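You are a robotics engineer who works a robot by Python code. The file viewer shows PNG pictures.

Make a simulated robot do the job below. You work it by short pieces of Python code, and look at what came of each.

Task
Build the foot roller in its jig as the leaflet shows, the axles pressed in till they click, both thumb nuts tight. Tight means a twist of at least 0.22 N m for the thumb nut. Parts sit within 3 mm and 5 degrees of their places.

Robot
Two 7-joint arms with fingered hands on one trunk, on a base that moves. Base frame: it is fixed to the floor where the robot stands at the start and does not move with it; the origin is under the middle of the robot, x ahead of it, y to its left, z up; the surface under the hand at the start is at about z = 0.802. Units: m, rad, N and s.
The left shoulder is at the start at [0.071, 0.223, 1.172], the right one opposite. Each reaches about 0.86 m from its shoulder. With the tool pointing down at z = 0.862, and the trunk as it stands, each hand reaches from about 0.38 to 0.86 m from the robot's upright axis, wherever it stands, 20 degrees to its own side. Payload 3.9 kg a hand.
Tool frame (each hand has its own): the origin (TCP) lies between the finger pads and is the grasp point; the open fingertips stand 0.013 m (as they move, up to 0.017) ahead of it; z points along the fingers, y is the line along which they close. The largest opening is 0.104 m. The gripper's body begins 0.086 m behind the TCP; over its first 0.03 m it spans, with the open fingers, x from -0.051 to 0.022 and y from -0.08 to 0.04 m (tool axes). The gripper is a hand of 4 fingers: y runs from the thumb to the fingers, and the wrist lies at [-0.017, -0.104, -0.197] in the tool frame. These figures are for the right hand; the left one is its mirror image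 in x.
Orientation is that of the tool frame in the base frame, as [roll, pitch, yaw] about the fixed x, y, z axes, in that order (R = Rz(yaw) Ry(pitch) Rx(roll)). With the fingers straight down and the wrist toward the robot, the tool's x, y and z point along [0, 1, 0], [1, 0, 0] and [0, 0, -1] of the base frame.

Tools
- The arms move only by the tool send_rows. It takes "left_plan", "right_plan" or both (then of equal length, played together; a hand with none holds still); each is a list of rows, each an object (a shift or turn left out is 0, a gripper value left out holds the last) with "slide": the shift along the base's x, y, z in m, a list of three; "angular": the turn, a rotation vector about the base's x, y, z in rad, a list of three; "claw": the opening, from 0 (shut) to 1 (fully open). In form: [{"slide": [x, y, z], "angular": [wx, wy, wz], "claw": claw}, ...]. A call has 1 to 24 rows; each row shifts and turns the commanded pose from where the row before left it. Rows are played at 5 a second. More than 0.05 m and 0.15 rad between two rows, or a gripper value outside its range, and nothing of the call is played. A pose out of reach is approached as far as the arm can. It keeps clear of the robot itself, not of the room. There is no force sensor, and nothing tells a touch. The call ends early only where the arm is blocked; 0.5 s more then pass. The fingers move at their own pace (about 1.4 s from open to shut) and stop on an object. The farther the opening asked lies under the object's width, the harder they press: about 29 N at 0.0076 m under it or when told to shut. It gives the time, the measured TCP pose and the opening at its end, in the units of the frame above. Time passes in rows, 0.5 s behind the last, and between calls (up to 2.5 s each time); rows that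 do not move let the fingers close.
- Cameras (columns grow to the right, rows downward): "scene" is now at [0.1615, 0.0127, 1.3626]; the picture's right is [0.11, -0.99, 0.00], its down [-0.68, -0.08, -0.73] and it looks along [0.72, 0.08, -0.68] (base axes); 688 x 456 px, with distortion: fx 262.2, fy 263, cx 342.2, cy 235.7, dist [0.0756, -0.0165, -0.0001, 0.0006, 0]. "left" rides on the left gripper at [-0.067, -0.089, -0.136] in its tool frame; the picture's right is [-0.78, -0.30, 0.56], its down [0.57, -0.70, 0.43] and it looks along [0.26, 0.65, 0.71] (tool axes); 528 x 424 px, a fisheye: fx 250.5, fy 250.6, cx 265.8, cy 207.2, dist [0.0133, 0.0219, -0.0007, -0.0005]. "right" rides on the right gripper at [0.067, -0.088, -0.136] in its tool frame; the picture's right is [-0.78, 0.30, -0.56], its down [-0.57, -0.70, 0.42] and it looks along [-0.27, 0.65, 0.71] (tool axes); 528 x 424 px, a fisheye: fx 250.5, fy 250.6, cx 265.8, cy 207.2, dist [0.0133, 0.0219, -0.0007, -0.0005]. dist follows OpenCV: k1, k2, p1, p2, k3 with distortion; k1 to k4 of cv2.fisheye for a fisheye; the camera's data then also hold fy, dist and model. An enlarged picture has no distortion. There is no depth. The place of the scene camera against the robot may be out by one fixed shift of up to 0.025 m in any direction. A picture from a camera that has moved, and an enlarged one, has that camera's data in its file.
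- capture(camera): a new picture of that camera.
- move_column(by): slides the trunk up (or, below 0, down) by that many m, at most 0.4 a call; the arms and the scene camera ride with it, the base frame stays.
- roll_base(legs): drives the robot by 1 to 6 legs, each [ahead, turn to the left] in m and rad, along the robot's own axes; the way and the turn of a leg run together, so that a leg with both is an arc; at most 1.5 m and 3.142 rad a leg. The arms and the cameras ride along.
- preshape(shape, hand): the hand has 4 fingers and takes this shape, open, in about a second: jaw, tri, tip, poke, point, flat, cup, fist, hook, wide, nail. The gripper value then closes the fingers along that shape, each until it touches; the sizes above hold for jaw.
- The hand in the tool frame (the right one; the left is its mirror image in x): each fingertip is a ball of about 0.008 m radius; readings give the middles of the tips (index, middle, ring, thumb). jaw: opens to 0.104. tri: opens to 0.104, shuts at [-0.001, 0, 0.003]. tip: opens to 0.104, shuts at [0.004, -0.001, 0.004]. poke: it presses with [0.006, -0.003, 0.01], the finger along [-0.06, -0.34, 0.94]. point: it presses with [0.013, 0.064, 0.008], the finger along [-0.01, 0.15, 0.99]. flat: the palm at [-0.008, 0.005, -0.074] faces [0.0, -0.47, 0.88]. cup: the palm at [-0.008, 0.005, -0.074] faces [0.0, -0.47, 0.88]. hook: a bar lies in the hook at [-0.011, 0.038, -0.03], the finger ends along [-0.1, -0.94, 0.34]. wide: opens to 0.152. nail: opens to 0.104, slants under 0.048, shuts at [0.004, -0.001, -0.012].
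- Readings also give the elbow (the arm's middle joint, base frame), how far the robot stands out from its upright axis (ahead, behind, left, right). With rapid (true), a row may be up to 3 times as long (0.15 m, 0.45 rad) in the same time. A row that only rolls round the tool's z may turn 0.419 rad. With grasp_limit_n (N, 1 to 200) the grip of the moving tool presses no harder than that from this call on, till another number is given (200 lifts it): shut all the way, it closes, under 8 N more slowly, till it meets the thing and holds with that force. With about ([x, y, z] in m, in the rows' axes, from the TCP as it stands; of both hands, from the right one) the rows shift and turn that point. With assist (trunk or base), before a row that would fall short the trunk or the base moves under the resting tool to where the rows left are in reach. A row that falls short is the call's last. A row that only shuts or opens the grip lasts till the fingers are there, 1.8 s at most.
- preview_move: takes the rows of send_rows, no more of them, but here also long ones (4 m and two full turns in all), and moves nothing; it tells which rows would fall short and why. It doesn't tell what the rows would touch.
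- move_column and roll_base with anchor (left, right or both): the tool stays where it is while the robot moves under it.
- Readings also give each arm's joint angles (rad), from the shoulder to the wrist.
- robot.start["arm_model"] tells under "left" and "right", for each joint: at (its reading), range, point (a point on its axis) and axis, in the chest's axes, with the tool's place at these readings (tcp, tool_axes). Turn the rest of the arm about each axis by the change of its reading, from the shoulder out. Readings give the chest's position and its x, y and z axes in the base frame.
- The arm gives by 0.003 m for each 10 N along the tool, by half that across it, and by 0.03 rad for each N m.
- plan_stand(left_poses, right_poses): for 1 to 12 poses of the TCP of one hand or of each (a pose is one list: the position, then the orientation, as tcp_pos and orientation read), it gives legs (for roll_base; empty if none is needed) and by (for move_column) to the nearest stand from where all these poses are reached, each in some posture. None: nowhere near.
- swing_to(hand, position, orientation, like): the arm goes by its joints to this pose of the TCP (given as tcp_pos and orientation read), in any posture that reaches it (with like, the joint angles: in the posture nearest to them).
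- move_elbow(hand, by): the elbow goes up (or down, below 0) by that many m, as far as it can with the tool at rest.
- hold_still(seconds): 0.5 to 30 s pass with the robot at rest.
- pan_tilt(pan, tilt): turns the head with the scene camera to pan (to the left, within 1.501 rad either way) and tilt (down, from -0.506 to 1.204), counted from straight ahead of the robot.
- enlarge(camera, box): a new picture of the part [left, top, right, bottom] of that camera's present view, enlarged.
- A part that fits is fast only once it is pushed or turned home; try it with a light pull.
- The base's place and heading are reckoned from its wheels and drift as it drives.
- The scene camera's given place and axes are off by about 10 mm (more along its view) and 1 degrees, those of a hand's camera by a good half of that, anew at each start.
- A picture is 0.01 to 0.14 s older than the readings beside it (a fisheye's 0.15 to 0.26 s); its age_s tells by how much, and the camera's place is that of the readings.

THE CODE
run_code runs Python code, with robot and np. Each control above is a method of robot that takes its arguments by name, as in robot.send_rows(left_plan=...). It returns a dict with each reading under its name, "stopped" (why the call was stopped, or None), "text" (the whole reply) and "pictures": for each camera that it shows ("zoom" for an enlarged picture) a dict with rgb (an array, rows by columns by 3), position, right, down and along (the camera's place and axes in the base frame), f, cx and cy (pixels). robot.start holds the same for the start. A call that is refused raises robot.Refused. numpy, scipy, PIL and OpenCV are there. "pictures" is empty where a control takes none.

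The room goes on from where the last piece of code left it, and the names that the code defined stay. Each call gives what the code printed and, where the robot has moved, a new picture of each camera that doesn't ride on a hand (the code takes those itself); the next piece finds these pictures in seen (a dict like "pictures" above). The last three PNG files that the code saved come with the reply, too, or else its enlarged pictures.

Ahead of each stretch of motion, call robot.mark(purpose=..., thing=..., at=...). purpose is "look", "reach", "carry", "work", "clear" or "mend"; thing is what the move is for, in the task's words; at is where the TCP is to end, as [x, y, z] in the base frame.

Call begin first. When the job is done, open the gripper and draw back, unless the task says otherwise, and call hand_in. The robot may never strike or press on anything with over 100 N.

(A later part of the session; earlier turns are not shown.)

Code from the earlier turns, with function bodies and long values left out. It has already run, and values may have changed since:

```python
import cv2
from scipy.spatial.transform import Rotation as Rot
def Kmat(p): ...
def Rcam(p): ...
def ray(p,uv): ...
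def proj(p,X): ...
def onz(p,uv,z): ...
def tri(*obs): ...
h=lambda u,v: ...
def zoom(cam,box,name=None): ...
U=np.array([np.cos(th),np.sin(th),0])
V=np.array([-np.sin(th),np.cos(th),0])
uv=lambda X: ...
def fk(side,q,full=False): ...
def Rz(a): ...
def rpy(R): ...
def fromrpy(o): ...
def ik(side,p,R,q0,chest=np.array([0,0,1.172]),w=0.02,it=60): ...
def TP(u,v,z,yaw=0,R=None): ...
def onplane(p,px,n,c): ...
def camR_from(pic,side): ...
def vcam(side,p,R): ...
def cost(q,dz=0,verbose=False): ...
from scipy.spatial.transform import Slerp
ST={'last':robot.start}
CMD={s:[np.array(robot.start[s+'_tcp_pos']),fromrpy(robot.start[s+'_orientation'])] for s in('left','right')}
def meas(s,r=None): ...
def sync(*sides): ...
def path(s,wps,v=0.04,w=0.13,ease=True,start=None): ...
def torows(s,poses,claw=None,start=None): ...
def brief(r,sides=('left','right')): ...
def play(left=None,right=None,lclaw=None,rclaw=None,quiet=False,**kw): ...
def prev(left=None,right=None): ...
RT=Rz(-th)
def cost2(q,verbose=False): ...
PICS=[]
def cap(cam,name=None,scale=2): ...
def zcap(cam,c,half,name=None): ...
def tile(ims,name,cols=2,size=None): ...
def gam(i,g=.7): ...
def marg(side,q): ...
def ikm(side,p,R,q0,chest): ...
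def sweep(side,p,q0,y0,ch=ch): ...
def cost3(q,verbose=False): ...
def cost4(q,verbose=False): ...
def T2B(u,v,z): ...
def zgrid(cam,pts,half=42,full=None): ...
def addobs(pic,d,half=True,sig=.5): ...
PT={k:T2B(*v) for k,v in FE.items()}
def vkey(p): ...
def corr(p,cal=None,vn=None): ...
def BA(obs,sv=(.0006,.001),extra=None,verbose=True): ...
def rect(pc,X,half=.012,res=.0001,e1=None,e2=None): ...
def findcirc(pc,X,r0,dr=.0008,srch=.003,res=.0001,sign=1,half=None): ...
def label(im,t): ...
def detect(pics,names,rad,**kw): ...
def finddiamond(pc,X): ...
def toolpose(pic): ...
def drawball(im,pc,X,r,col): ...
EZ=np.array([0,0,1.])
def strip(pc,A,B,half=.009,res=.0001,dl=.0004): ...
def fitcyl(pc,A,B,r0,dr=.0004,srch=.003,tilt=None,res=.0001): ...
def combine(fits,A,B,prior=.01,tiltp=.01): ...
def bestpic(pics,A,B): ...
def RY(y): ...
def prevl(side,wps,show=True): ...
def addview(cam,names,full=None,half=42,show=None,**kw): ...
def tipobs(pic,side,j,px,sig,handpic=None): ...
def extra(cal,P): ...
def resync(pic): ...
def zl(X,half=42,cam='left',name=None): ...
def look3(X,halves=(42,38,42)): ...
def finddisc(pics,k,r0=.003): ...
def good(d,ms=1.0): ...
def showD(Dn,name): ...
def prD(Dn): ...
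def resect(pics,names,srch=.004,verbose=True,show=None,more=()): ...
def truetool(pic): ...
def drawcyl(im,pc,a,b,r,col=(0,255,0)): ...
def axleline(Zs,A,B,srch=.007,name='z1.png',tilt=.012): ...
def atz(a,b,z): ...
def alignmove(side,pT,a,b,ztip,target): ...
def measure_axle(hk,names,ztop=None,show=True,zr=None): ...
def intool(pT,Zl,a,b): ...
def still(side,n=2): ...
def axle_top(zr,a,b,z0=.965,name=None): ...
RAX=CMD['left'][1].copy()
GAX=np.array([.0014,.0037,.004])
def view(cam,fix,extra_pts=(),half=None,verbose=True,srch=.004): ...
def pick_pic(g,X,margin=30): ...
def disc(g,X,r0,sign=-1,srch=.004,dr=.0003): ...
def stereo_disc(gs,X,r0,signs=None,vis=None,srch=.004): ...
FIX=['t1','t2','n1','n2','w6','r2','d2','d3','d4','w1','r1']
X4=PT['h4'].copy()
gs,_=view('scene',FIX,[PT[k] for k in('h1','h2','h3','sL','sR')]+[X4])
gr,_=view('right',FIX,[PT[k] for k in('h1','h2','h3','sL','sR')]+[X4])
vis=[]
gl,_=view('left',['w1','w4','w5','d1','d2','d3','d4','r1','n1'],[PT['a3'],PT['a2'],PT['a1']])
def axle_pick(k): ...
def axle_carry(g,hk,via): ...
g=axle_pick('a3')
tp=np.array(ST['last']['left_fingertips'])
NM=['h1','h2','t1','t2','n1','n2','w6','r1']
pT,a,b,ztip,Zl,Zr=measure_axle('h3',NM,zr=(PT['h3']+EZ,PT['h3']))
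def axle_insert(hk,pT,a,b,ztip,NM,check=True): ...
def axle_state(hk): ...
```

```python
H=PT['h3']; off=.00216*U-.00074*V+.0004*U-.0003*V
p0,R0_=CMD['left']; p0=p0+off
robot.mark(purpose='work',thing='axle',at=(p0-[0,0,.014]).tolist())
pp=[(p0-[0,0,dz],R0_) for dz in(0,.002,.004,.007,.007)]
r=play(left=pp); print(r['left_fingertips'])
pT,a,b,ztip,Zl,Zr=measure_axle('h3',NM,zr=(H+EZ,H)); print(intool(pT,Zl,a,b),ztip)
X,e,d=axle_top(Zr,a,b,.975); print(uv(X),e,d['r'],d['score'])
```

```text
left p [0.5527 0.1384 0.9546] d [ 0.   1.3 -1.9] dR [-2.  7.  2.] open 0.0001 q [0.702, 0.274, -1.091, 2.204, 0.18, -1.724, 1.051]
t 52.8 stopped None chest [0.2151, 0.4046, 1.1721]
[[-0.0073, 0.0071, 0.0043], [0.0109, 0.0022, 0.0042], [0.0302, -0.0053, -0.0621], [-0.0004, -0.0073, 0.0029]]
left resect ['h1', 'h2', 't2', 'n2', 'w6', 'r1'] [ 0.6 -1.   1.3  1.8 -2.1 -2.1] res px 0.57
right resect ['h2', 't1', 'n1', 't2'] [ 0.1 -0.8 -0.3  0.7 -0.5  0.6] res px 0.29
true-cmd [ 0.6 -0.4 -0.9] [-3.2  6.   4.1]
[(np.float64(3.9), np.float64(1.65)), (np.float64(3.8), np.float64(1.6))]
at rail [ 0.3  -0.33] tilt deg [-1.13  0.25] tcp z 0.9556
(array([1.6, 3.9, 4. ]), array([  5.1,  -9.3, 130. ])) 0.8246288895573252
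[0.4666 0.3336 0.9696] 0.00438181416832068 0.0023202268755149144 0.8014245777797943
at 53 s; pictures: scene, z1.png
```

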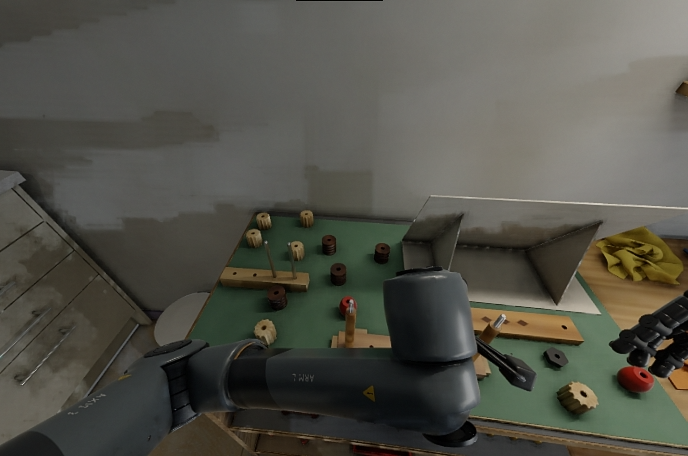

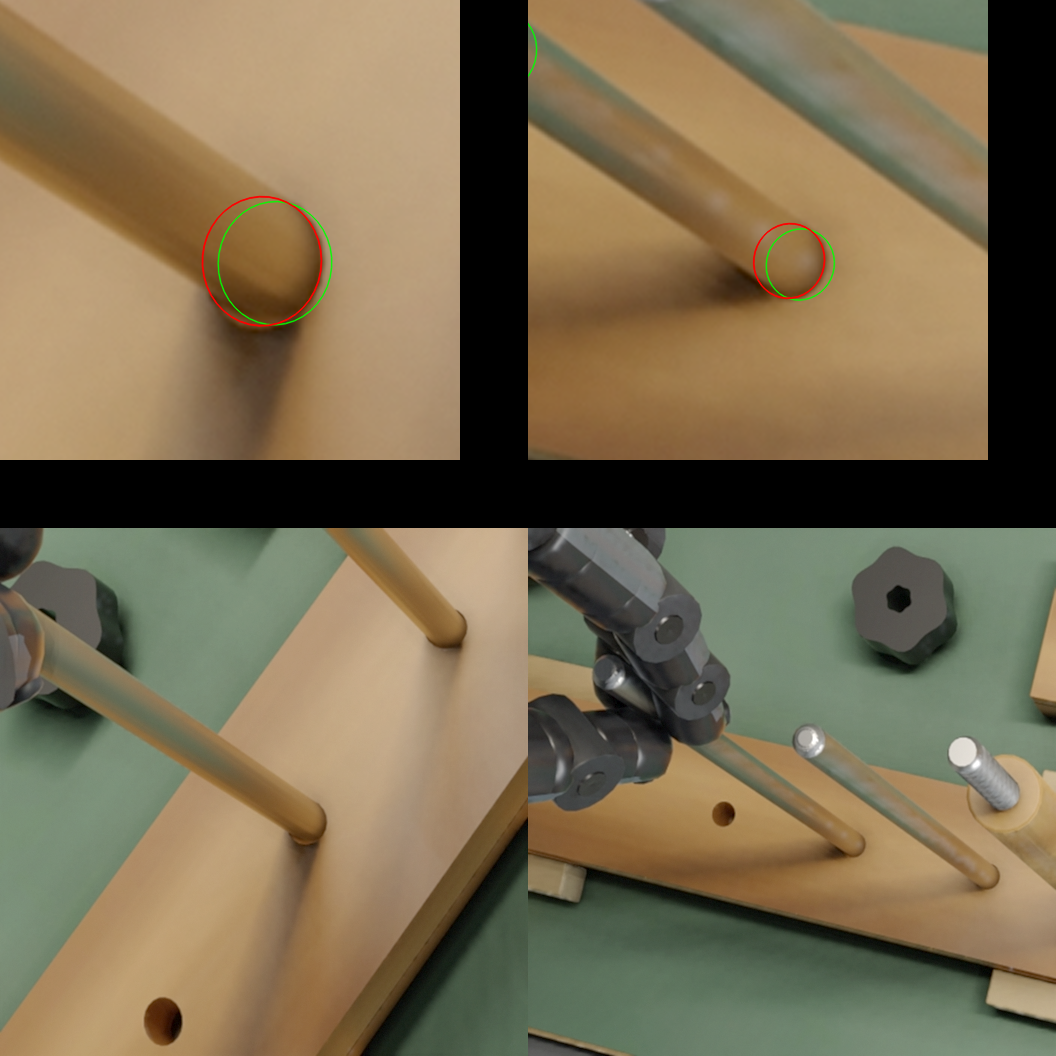

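```python
def axle_push(hk,a,b,depth):
    H=PT[hk]; p0,R0_=CMD['left']; top=atz(a,b,p0[2]); sh=H-top; sh[2]=0
    pp=[(p0+sh*f_-[0,0,dz],R0_) for f_,dz in((.6,.002),(1,.005),(1,.008),(1,.011),(1,depth),(1,depth))]
    r=play(left=pp); print(r['left_fingertips'])
def axle_release():
    p0,R0_=CMD['left']; robot.mark(purpose='clear',thing='axle',at=[p0[0],p0[1],1.0])
    pd=p0+[0,0,.003]; play(left=[(pd,R0_)]*3,lclaw=[0,.12,.28],quiet=True); return pd
def axle_goto(pd,k,via):
    g=PT[k].copy(); g[2]=.939; g=g-RAX@GAX
    robot.mark(purpose='reach',thing='axle',at=g.tolist()); up=pd.copy(); up[2]=1.0
    pp=path('left',[(up,None)]+[(T2B(a_,b_,1.022),None) for a_,b_ in via]+[(g+[0,0,.065],RAX),(g+[0,0,.04],None)],v=.04)
    pp+=[(g+[0,0,.025],RAX),(g+[0,0,.01],RAX),(g,RAX),(g,RAX)]; n=len(pp)
    r=play(left=pp,lclaw=[.28]*(n-2)+[.22,0],grasp_limit_n=5); print(r['left_fingertips']); return g
axle_push('h3',a,b,.014)
X=axle_state('h3')
```

```text
left p [0.5509 0.1405 0.9448] d [0.5 1.5 2.3] dR [-2.  5.  3.] open 0.0001 q [0.681, 0.288, -1.115, 2.204, 0.154, -1.698, 1.058]
t 54.1 stopped None chest [0.2151, 0.4052, 1.1734]
[[-0.0071, 0.0062, 0.0042], [0.0116, 0.0007, 0.0029], [0.0302, -0.0053, -0.0621], [-0.0008, -0.0062, 0.0022]]
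top [0.4635 0.3345 0.9667] miss 0.0005 0.0024 0.81
at 54 s; pictures: scene, z2.png
```

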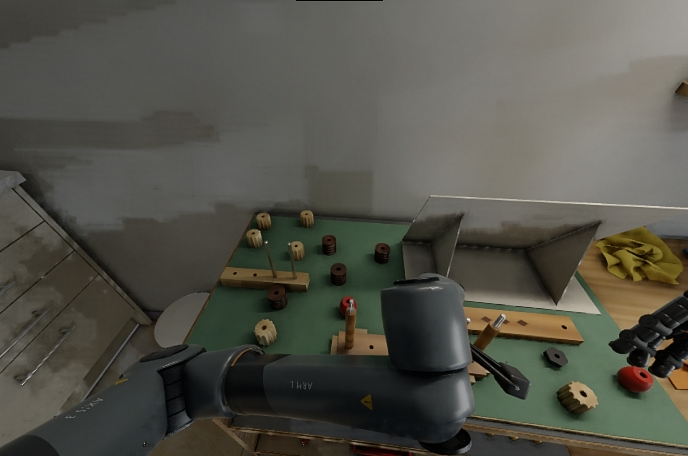

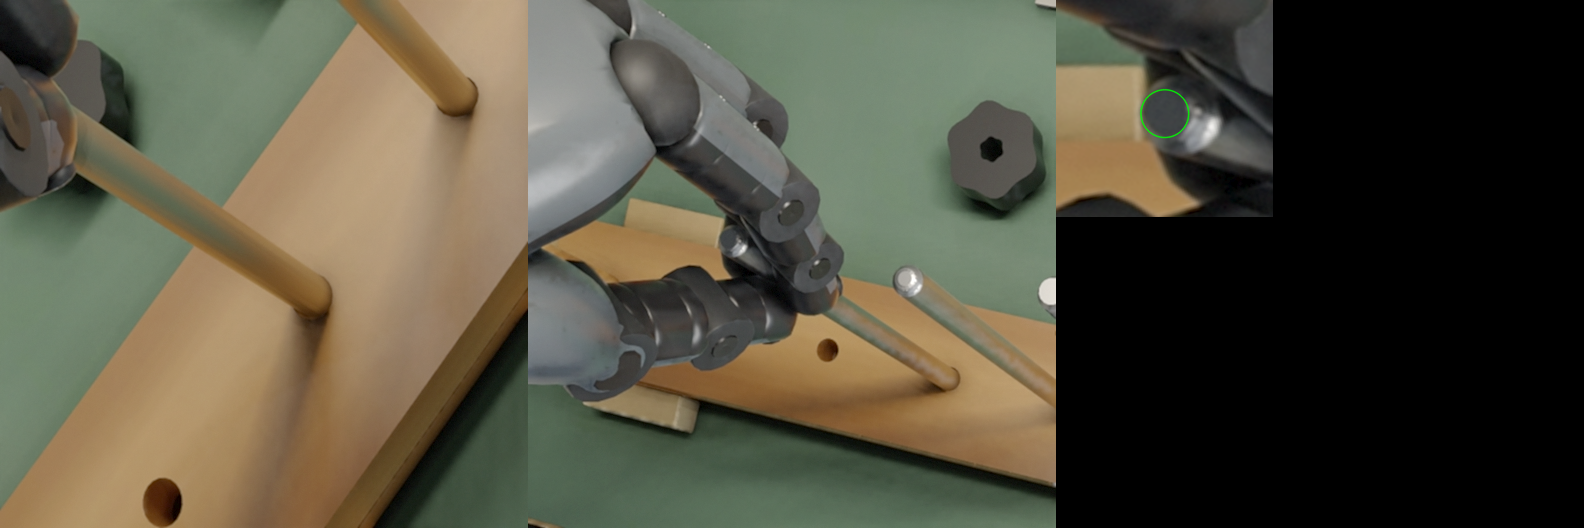

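```python
RAX=Slerp([0,1],Rot.from_matrix([RAX,CMD['left'][1]]))(.7).as_matrix()
pd=axle_release()
g=axle_goto(pd,'a2',[(.50,.38),(.56,.58)])
tp=np.array(ST['last']['left_fingertips']); assert (tp[0,1]+tp[1,1])/2-tp[3,1]>.011
axle_carry(g,'h2',[(.55,.63),(.515,.55),(.505,.44)])
NM=['h1','t1','t2','n1','n2','w6','r1','d2','d4']
pT,a,b,ztip,Zl,Zr=measure_axle('h2',NM,zr=(PT['h2']+EZ,PT['h2'])); print(intool(pT,Zl,a,b),ztip)
```

```text
left p [0.8114 0.3967 0.9424] d [ 0.   1.6 -0.3] dR [-5.  2.  2.] open 0.0001 q [0.232, 0.682, -0.152, 2.173, 0.744, -1.401, 0.188]
t 60.9 stopped None chest [0.216, 0.4041, 1.1712]
[[-0.0066, 0.0075, 0.004], [0.0118, 0.0025, 0.0038], [0.0296, -0.007, -0.058], [0.0001, -0.0096, 0.0024]]
left p [0.5693 0.1837 0.9646] d [ 0.2  0.6 -0.4] dR [-4.  8.  1.] open 0.0001 q [0.635, 0.398, -1.025, 2.349, 0.213, -1.742, 0.998]
t 64.6 stopped None chest [0.2161, 0.4039, 1.1711]
[[-0.0067, 0.0055, 0.0036], [0.0118, 0.0025, 0.0038], [0.0298, -0.0063, -0.062], [0.0001, -0.0096, 0.0024]]
left resect ['h1', 't1', 'n1', 't2', 'n2', 'w6', 'r1', 'd2'] [ 2.1 -1.5  0.2  2.8 -1.8 -0.5] res px 0.58
right resect ['h1', 'r1', 't1', 'n1', 't2', 'd2', 'd4'] [ 0.7 -0.8  0.7  0.6  1.2 -0.2] res px 0.53
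true-cmd [-0.2 -0.8 -1. ] [-4.4  4.5  3.3]
[(np.float64(3.85), np.float64(1.47)), (np.float64(3.8), np.float64(1.57))]
at rail [-3.87  1.46] tilt deg [-1.47  0.65] tcp z 0.964
(array([1.9, 2.8, 4. ]), array([  4.9, -11.5, 130. ])) 0.8330085566068555
at 65 s; pictures: scene, z1.png
```

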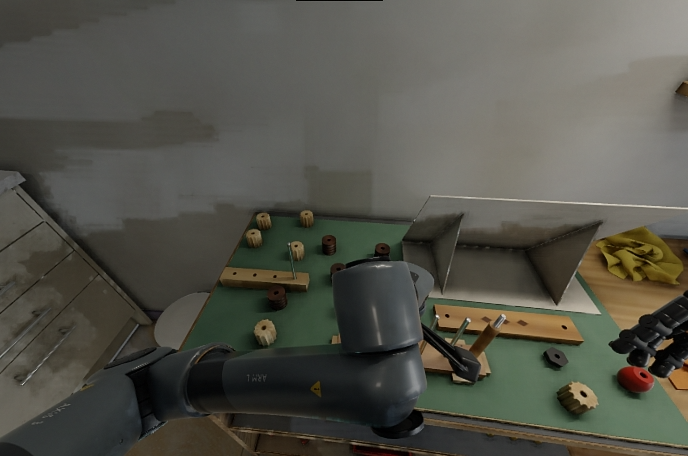

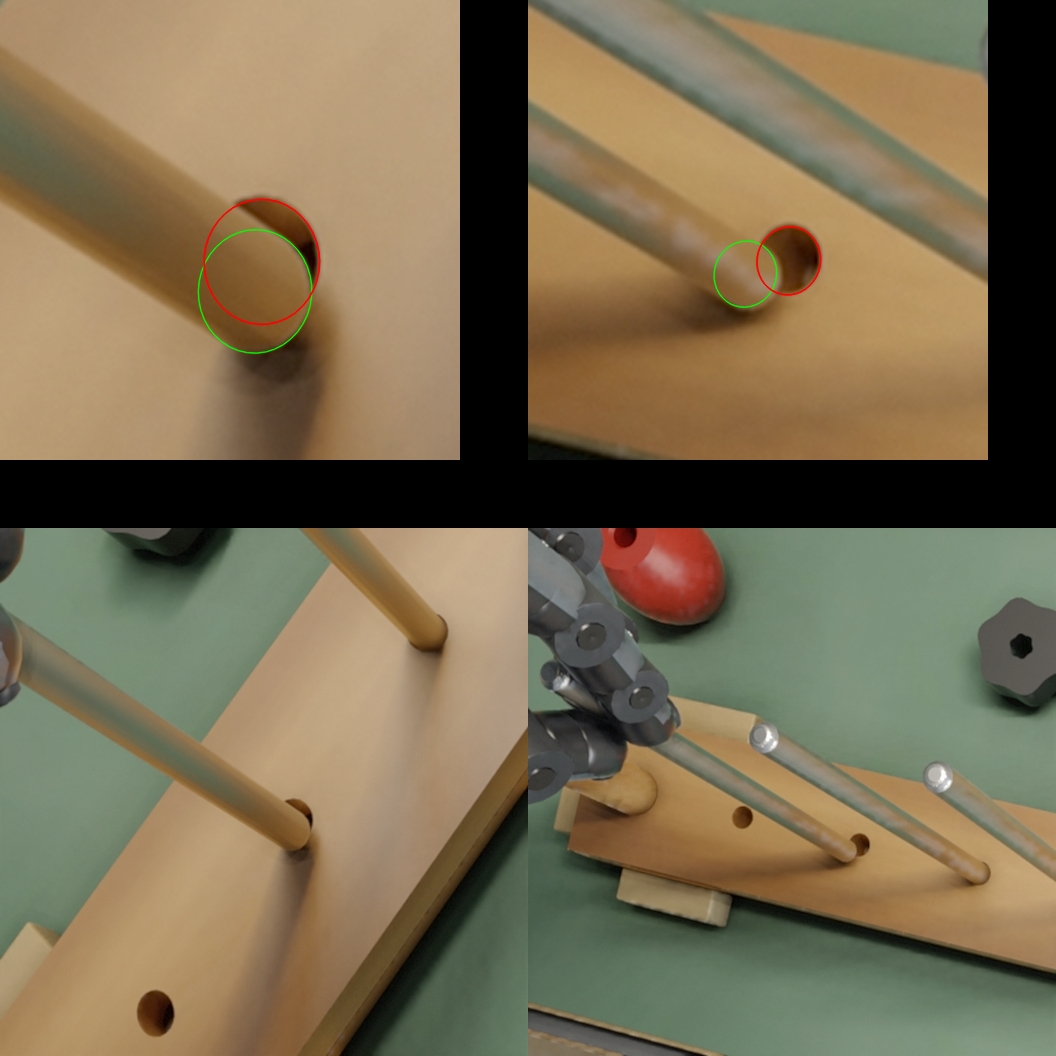

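```python
def axle_enter(hk,a,b,ztip,NM):
    H=PT[hk]; p0,R0_=CMD['left']
    off=H+[0,0,.0025]-atz(a,b,ztip)
    play(left=[(p0+off,R0_)]*3,quiet=True)
    pT,a,b,ztip,Zl,Zr=measure_axle(hk,NM,zr=(a+off,b+off)); print(intool(pT,Zl,a,b),ztip)
    off=H-atz(a,b,ztip); gap=-off[2]; off[2]=0
    if np.linalg.norm(off)>.003: print('too far off'); return None
    p0=CMD['left'][0]+off
    robot.mark(purpose='work',thing='axle',at=(p0-[0,0,gap+.012]).tolist())
    play(left=[(p0-[0,0,dz],R0_) for dz in(0,gap,gap+.002,gap+.005,gap+.005)])
    pT,a,b,ztip,Zl,Zr=measure_axle(hk,NM,zr=(a+off,b+off)); print(intool(pT,Zl,a,b),ztip)
    return a,b,ztip
o=axle_enter('h2',a,b,ztip,NM)
```

```text
left resect ['h1', 't1', 'n1', 't2', 'n2', 'w6', 'r1', 'd2'] [ 1.9 -0.3 -0.6  0.3 -2.5  0.5] res px 0.54
right resect ['h1', 't1', 'n1', 't2', 'd2', 'd4'] [ 0.6 -0.8  0.8  0.8  1.3 -0.3] res px 0.5
true-cmd [-0.1 -0.5 -1. ] [-3.   4.9  4.1]
[(np.float64(3.9), np.float64(1.46)), (np.float64(3.8), np.float64(1.56))]
at rail [-0.5   0.01] tilt deg [-1.61  0.52] tcp z 0.9617
(array([1.8, 2.8, 4. ]), array([  4.3, -11.5, 130. ])) 0.8307261095443877
left p [0.5743 0.1824 0.955 ] d [ 1.9  2.1 -0.2] dR [-1.  6.  3.] open 0.0001 q [0.625, 0.405, -1.035, 2.328, 0.201, -1.709, 0.997]
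t 66.5 stopped None chest [0.2161, 0.404, 1.1711]
left resect ['h1', 't1', 'n1', 't2', 'n2', 'w6', 'r1', 'd2'] [ 0.7 -0.4  0.7  0.9 -2.1 -1.9] res px 0.61
right resect ['h1', 't1', 'n1', 't2', 'd2', 'd4'] [ 0.5 -0.8  0.8  0.8  1.1 -0.4] res px 0.5
true-cmd [ 0.   0.4 -0.7] [-4.4  4.3  4.4]
[(np.float64(3.9), np.float64(1.46)), (np.float64(3.85), np.float64(1.53))]
at rail [0.02 0.32] tilt deg [-1.69  0.27] tcp z 0.9545
(array([1.9, 3. , 4. ]), array([  3.9, -11.4, 130. ])) 0.8235646918012499
at 67 s; pictures: scene, z1.png
```

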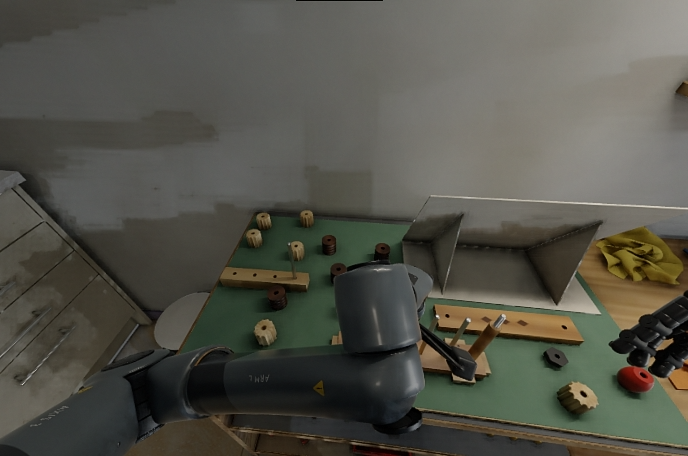

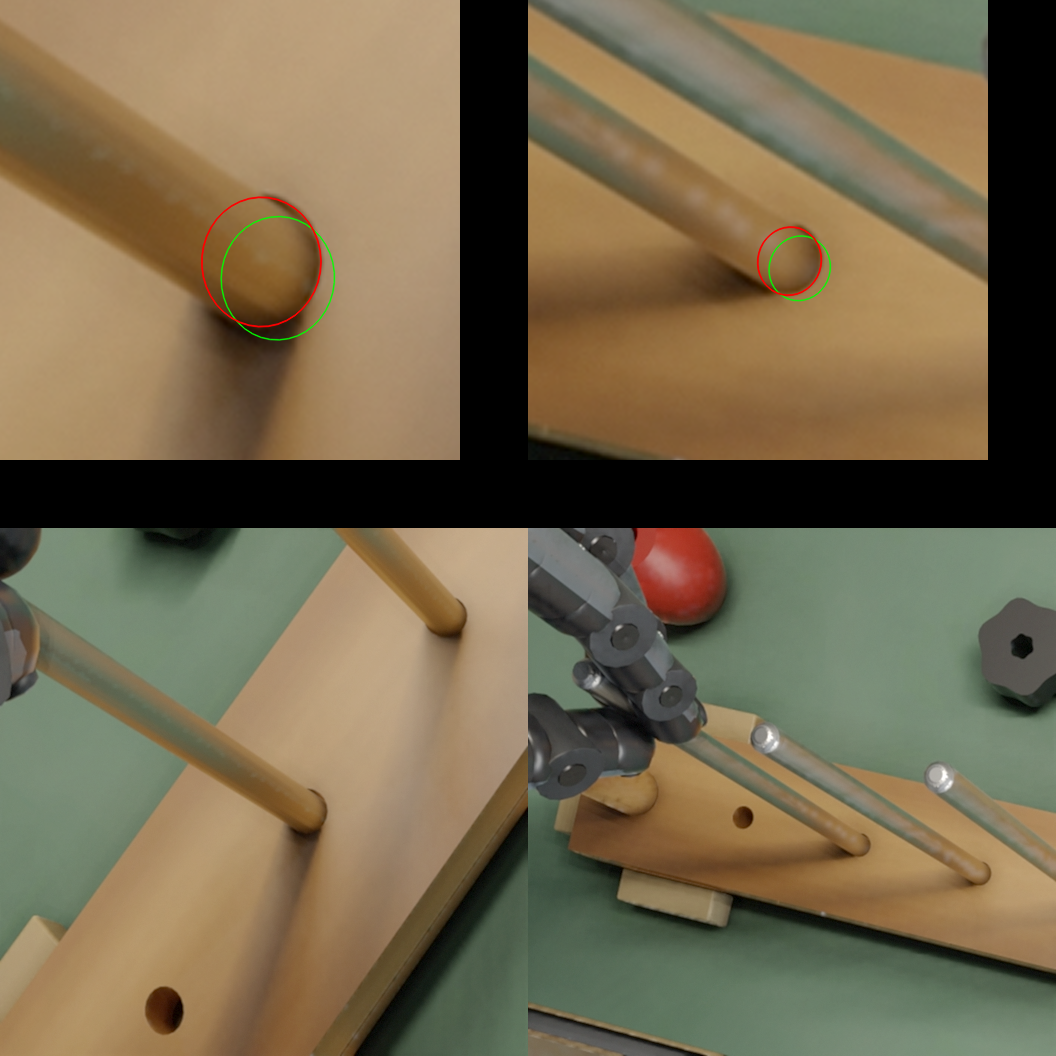

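```python
a,b,ztip=o
axle_push('h2',a,b,.0135)
X=axle_state('h2')
assert X[2]<.9685
dt=np.array([.003,-.0135,.126]); dt/=np.linalg.norm(dt); dw=RAX@dt; c=np.cross(dw,-EZ)
RAX=Rz(np.deg2rad(-13))@Rot.from_rotvec(c).as_matrix()@RAX; GAX=np.array([.0018,.0032,.004])
hv=PT['h1']+[0,0,.133]-RAX@GAX; g=PT['a1'].copy(); g[2]=.943
t=prevl('left',[(CMD['left'][0]+[0,0,.06],CMD['left'][1]),(g+[0,0,.06],RAX),(g,RAX),(g+[0,0,.07],RAX),(hv+[0,0,.05],RAX),(hv,RAX),(hv-[0,0,.025],RAX)])
assert 'every row' in t
pd=axle_release()
g=axle_goto(pd,'a1',[(.50,.42),(.56,.55)])
tp=np.array(ST['last']['left_fingertips']); assert (tp[0,1]+tp[1,1])/2-tp[3,1]>.011
axle_carry(g,'h1',[(.56,.585),(.512,.535),(.50,.455)])
NM=['t1','t2','n1','n2','w6','r1','d2','d4','d3']
pT,a,b,ztip,Zl,Zr=measure_axle('h1',NM,zr=(PT['h1']+EZ,PT['h1'])); print(intool(pT,Zl,a,b),ztip)
```

```text
left p [0.5699 0.1841 0.9459] d [0.9 2.2 4.2] dR [-8.  4.  2.] open 0.0001 q [0.602, 0.419, -1.061, 2.332, 0.169, -1.684, 1.005]
t 67.8 stopped None chest [0.2149, 0.4057, 1.1727]
[[-0.0065, 0.0053, 0.0042], [0.0108, 0.0021, 0.0028], [0.0298, -0.0063, -0.062], [0.0005, -0.008, 0.0024]]
top [0.4633 0.3825 0.9668] miss 0.0002 0.0023 0.8
every row is in reach
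left p [0.7946 0.3503 0.9412] d [ 1.5  1.4 -1.5] dR [-3.  8. -2.] open 0.0 q [0.307, 0.686, -0.225, 2.136, 0.885, -1.361, 0.052]
t 74.2 stopped None chest [0.2141, 0.4044, 1.1723]
[[-0.0077, 0.0088, 0.0041], [0.0106, 0.0049, 0.0029], [0.0299, -0.0071, -0.0556], [-0.0004, -0.0064, 0.0024]]
left p [0.5875 0.2298 0.9638] d [ 0.2  1.9 -1. ] dR [-3.  4.  0.] open 0.0 q [0.466, 0.569, -0.841, 2.487, 0.387, -1.555, 0.691]
t 77.6 stopped None chest [0.2141, 0.4043, 1.1724]
[[-0.0077, 0.0088, 0.0041], [0.0108, 0.0037, 0.0034], [0.0307, -0.0069, -0.063], [-0.0004, -0.0069, 0.0014]]
left resect ['w6', 'd2', 'd3'] [ 0.1 -1.   0.8  0.8 -0.7 -1.2] res px 0.58
right resect ['t1', 'n1', 't2', 'r1', 'd2', 'd4', 'd3'] [ 0.3 -0.3  0.9 -0.3  0.6  0.8] res px 0.72
true-cmd [ 0.1  0.  -0.6] [-2.   6.2 -0.4]
[(np.float64(3.85), np.float64(1.55)), (np.float64(3.8), np.float64(1.15))]
at rail [-4.24 -0.31] tilt deg [-2.33  0.4 ] tcp z 0.9642
(array([1.5, 4.9, 4. ]), array([  2.8, -13.1, 130. ])) 0.8332924210309126
at 78 s; pictures: scene, z2.png, z1.png
```

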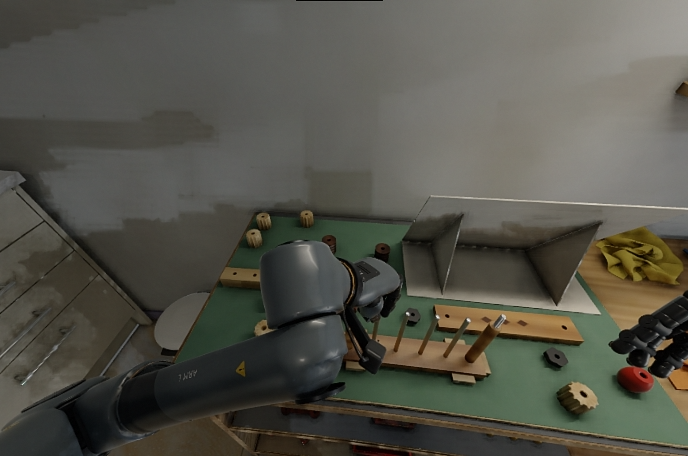

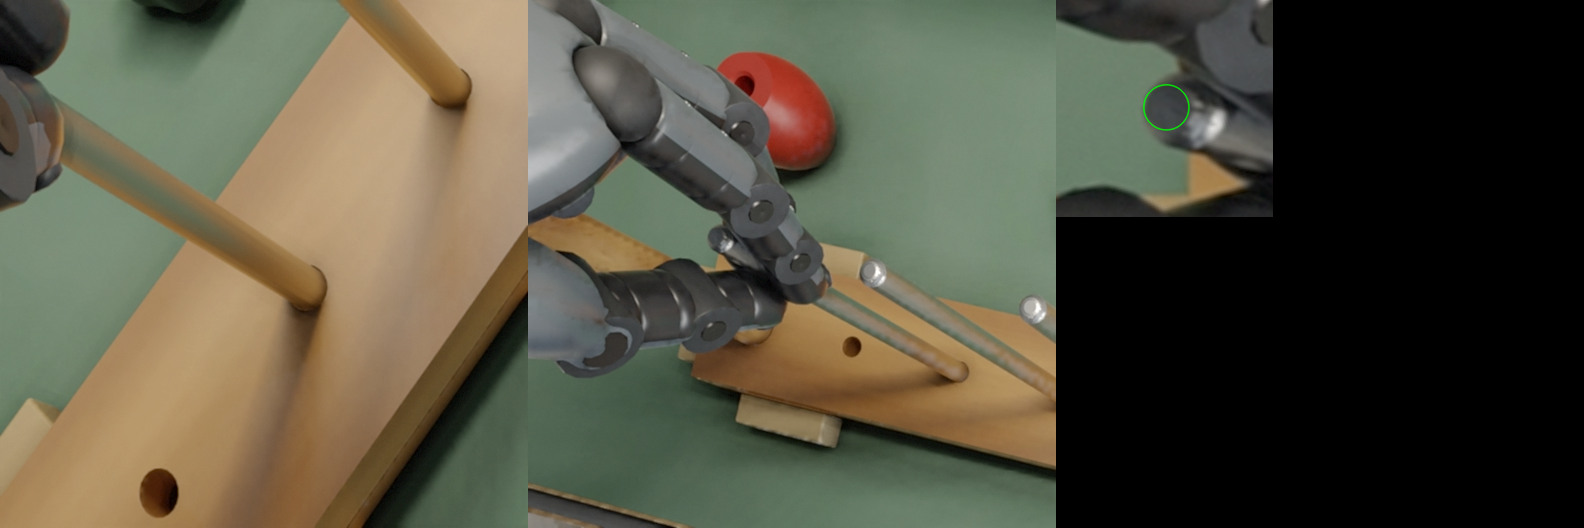

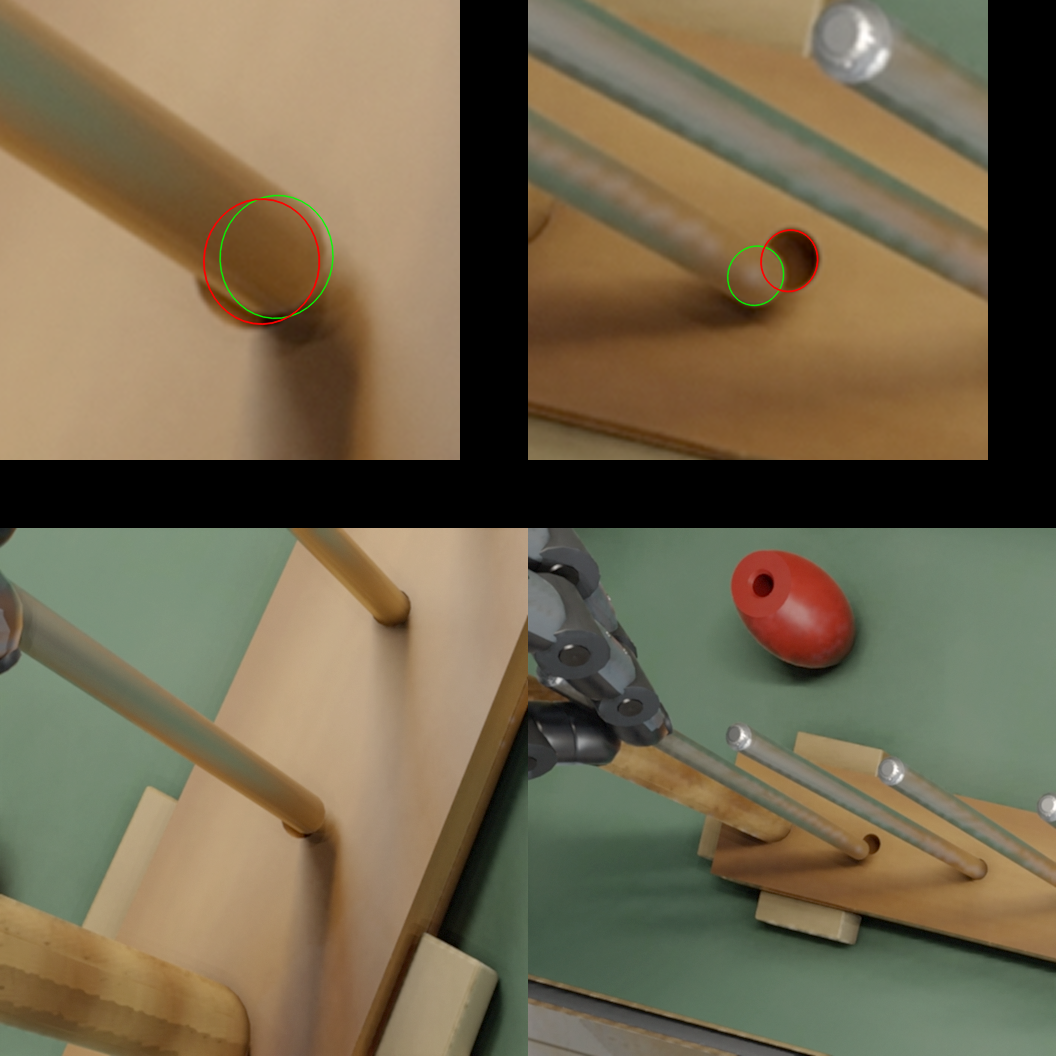

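```python
H=PT['h1']; NM=['t1','t2','n1','n2','w6','r1','r2','d2','d4','d3','w5','d1']
pn,Rn=alignmove('left',pT,a,b,ztip,H+[0,0,.003])
play(left=[(pn,Rn)]*4)
pT,a,b,ztip,Zl,Zr=measure_axle('h1',NM,zr=(H+EZ,H)); print(intool(pT,Zl,a,b),ztip)
```

```text
left p [0.5887 0.2315 0.9628] d [2.1 1.9 0.2] dR [1. 5. 1.] open 0.0 q [0.442, 0.59, -0.864, 2.505, 0.328, -1.52, 0.686]
t 78.5 stopped None chest [0.2141, 0.4042, 1.1724]
left resect ['w6', 'd3', 'w5', 'd1'] [ 1.5 -0.6 -0.1  2.4  0.3 -0.7] res px 0.86
right resect ['t1', 'n1', 't2', 'r1', 'd2', 'w5', 'd4', 'd3'] [ 0.2 -0.4  1.  -0.3  0.7  0.8] res px 0.8
true-cmd [-0.5  0.2 -0.4] [-0.3  6.3 -0.3]
[(np.float64(3.8), np.float64(1.46)), (np.float64(3.85), np.float64(1.2))]
at rail [0.88 0.63] tilt deg [0.63 0.28] tcp z 0.9621
(array([1.5, 4.9, 4. ]), array([  4. , -12.2, 130. ])) 0.8312521441746279
at 79 s; pictures: scene, z1.png
```

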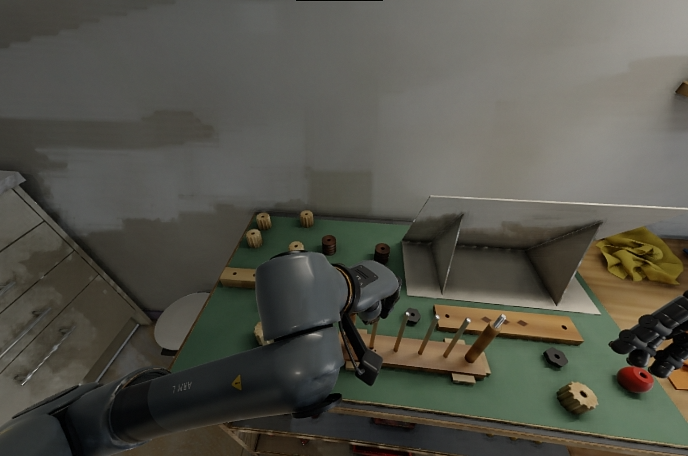

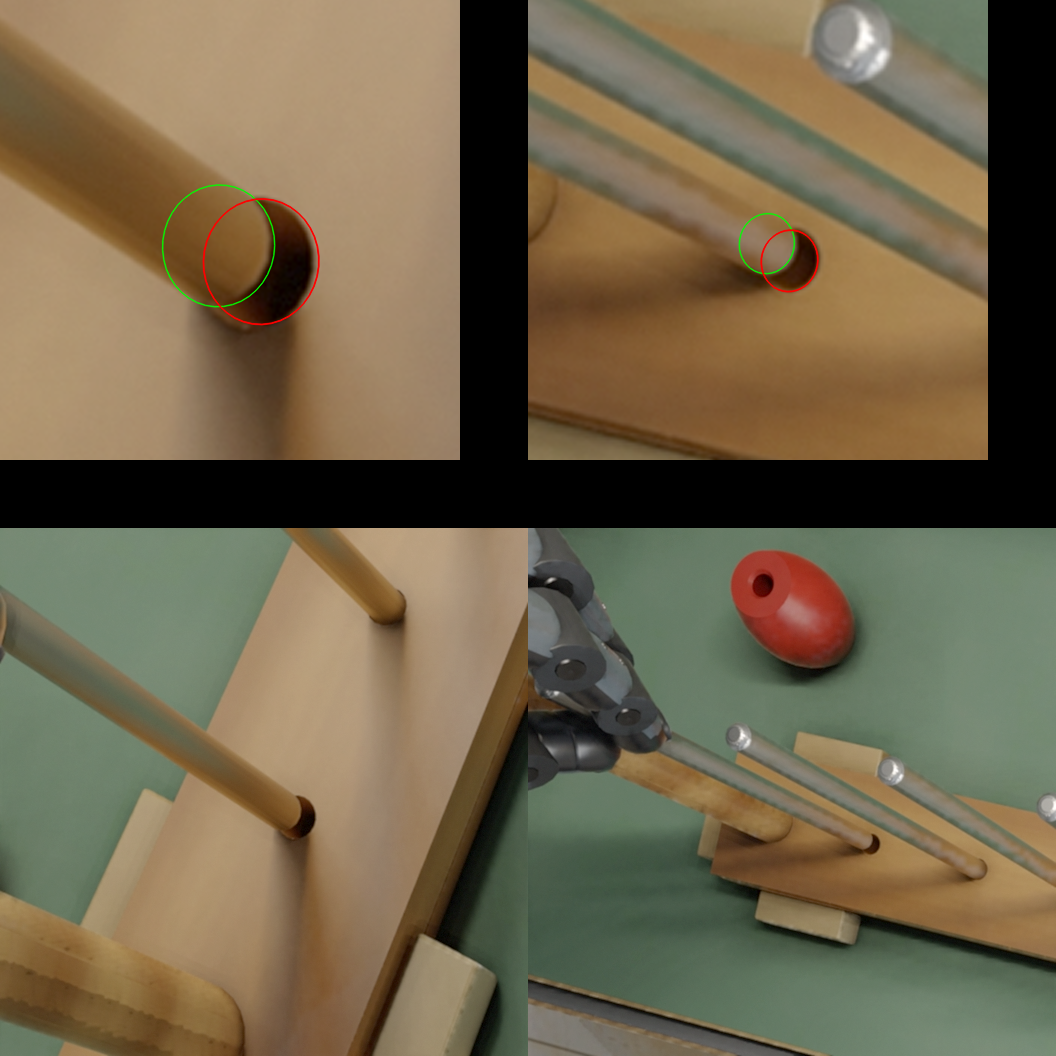

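```python
off=H+.0003*V-atz(a,b,ztip); gap=-off[2]+.0005; off[2]=0
p0,R0_=CMD['left']; p0=p0+off
robot.mark(purpose='work',thing='axle',at=(p0-[0,0,gap+.012]).tolist())
play(left=[(p0-[0,0,dz],R0_) for dz in(0,gap,gap+.002,gap+.005,gap+.005)])
pT,a,b,ztip,Zl,Zr=measure_axle('h1',NM,zr=(a+off,b+off)); print(intool(pT,Zl,a,b),ztip)
if np.linalg.norm(atz(a,b,H[2])-H)<.0009:
    axle_push('h1',a,b,.013)
    X=axle_state('h1')
```

```text
left p [0.5877 0.2311 0.9535] d [ 2.   1.5 -0.5] dR [1. 5. 1.] open 0.0 q [0.424, 0.595, -0.881, 2.498, 0.305, -1.496, 0.686]
t 79.6 stopped None chest [0.214, 0.4044, 1.1724]
left resect ['w6', 'd3', 'w5', 'd1'] [ 0.3  0.1 -0.2  0.2 -0.5 -1.1] res px 0.39
right resect ['t1', 'n1', 't2', 'r1', 'd2', 'w5', 'd4', 'd3'] [ 0.4 -0.5  1.1 -0.2  0.8  0.9] res px 0.72
true-cmd [0.1 0.2 0.4] [-1.1  5.6  0.1]
[(np.float64(3.85), np.float64(1.48)), (np.float64(3.8), np.float64(1.19))]
at rail [-0.04  0.3 ] tilt deg [0.3  0.23] tcp z 0.9544
(array([1.6, 5.1, 4. ]), array([  3.6, -12.7, 130. ])) 0.8235272255069671
left p [0.587  0.2313 0.9439] d [0.6 1.8 2.9] dR [-2.  3. -3.] open 0.0 q [0.4, 0.607, -0.895, 2.487, 0.281, -1.459, 0.679]
t 80.9 stopped None chest [0.2144, 0.4032, 1.1732]
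[[-0.0072, 0.0072, 0.0031], [0.0108, 0.0037, 0.0034], [0.0307, -0.0069, -0.063], [0.0007, -0.0057, 0.0026]]
top [0.4631 0.4305 0.9712] miss 0.0017 0.0027 0.6
at 81 s; pictures: scene, z1.png, z2.png
```

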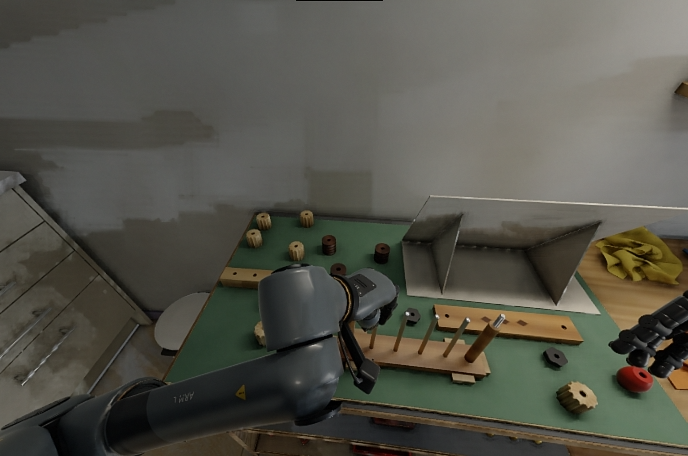

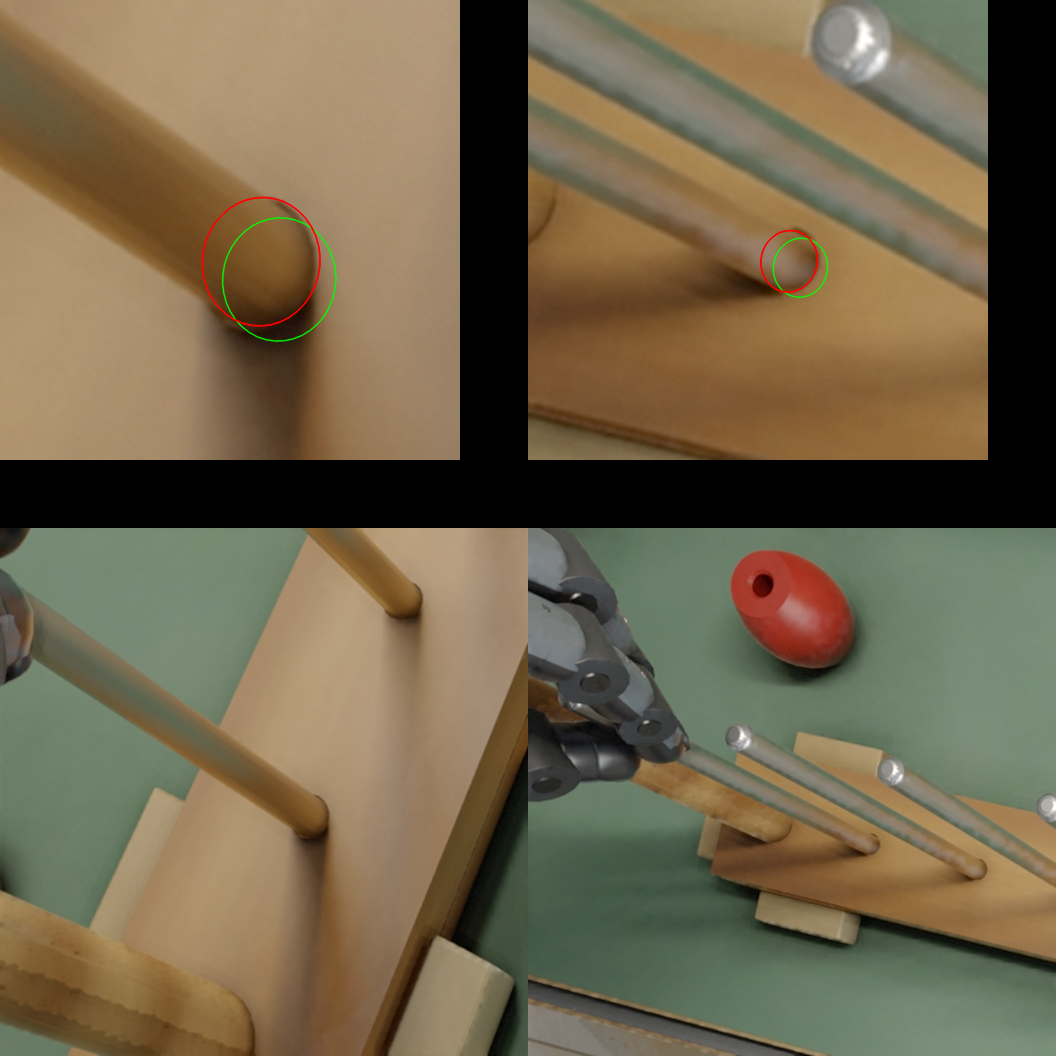

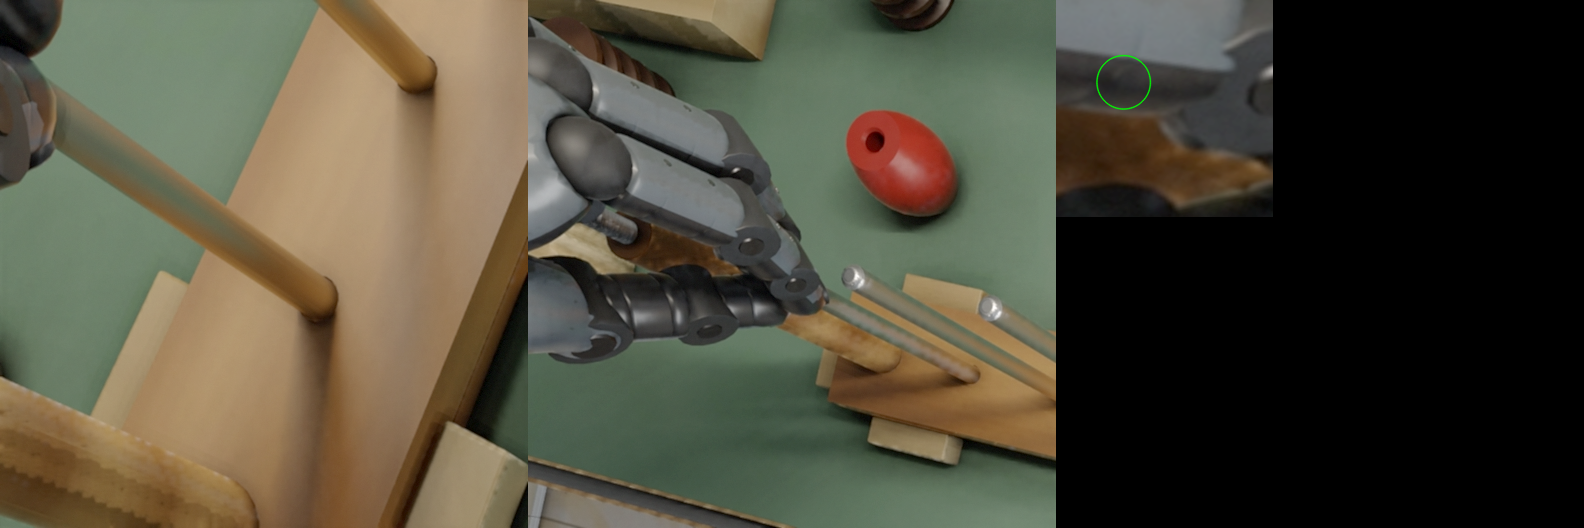

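```python
pd=axle_release()
RP=RY(-45); up=pd.copy(); up[2]=1.0
PK=np.array([-.006,-.003,.01])
XT={k:PT['h'+k[1]]+[0,0,.1376] for k in('x1','x2','x3','x4')}
hv=XT['x1']-RP@PK+[0,0,.06]
robot.mark(purpose='reach',thing='axle',at=(hv-[0,0,.06]).tolist())
play(left=path('left',[(up,None),(hv,RP)],v=.025))
r=robot.preshape(shape='poke',hand='left'); ST['last']=r; print(r['left_fingertips'],r['left_opening'])
L7=cap('left','l.png'); Zr=zl(hv-[0,0,.01],42,'right'); Zs=zl(hv-[0,0,.02],45,'scene'); tile([gam(Zr),gam(Zs)],'z1.png')
```

```text
left p [0.5982 0.2262 1.0351] d [ 0.9  1.  -0.7] dR [4. 4. 3.] open 0.0285 q [0.651, 0.346, -0.607, 2.403, 0.66, -1.892, 0.525]
t 84.1 stopped None chest [0.2153, 0.4051, 1.1717]
[[-0.0061, -0.0054, 0.0013], [0.0106, -0.0024, -0.0395], [0.0291, -0.0069, -0.0504], [-0.0173, 0.0018, -0.0341]] 0.0003
at 86 s; pictures: scene, l.png, z1.png
```

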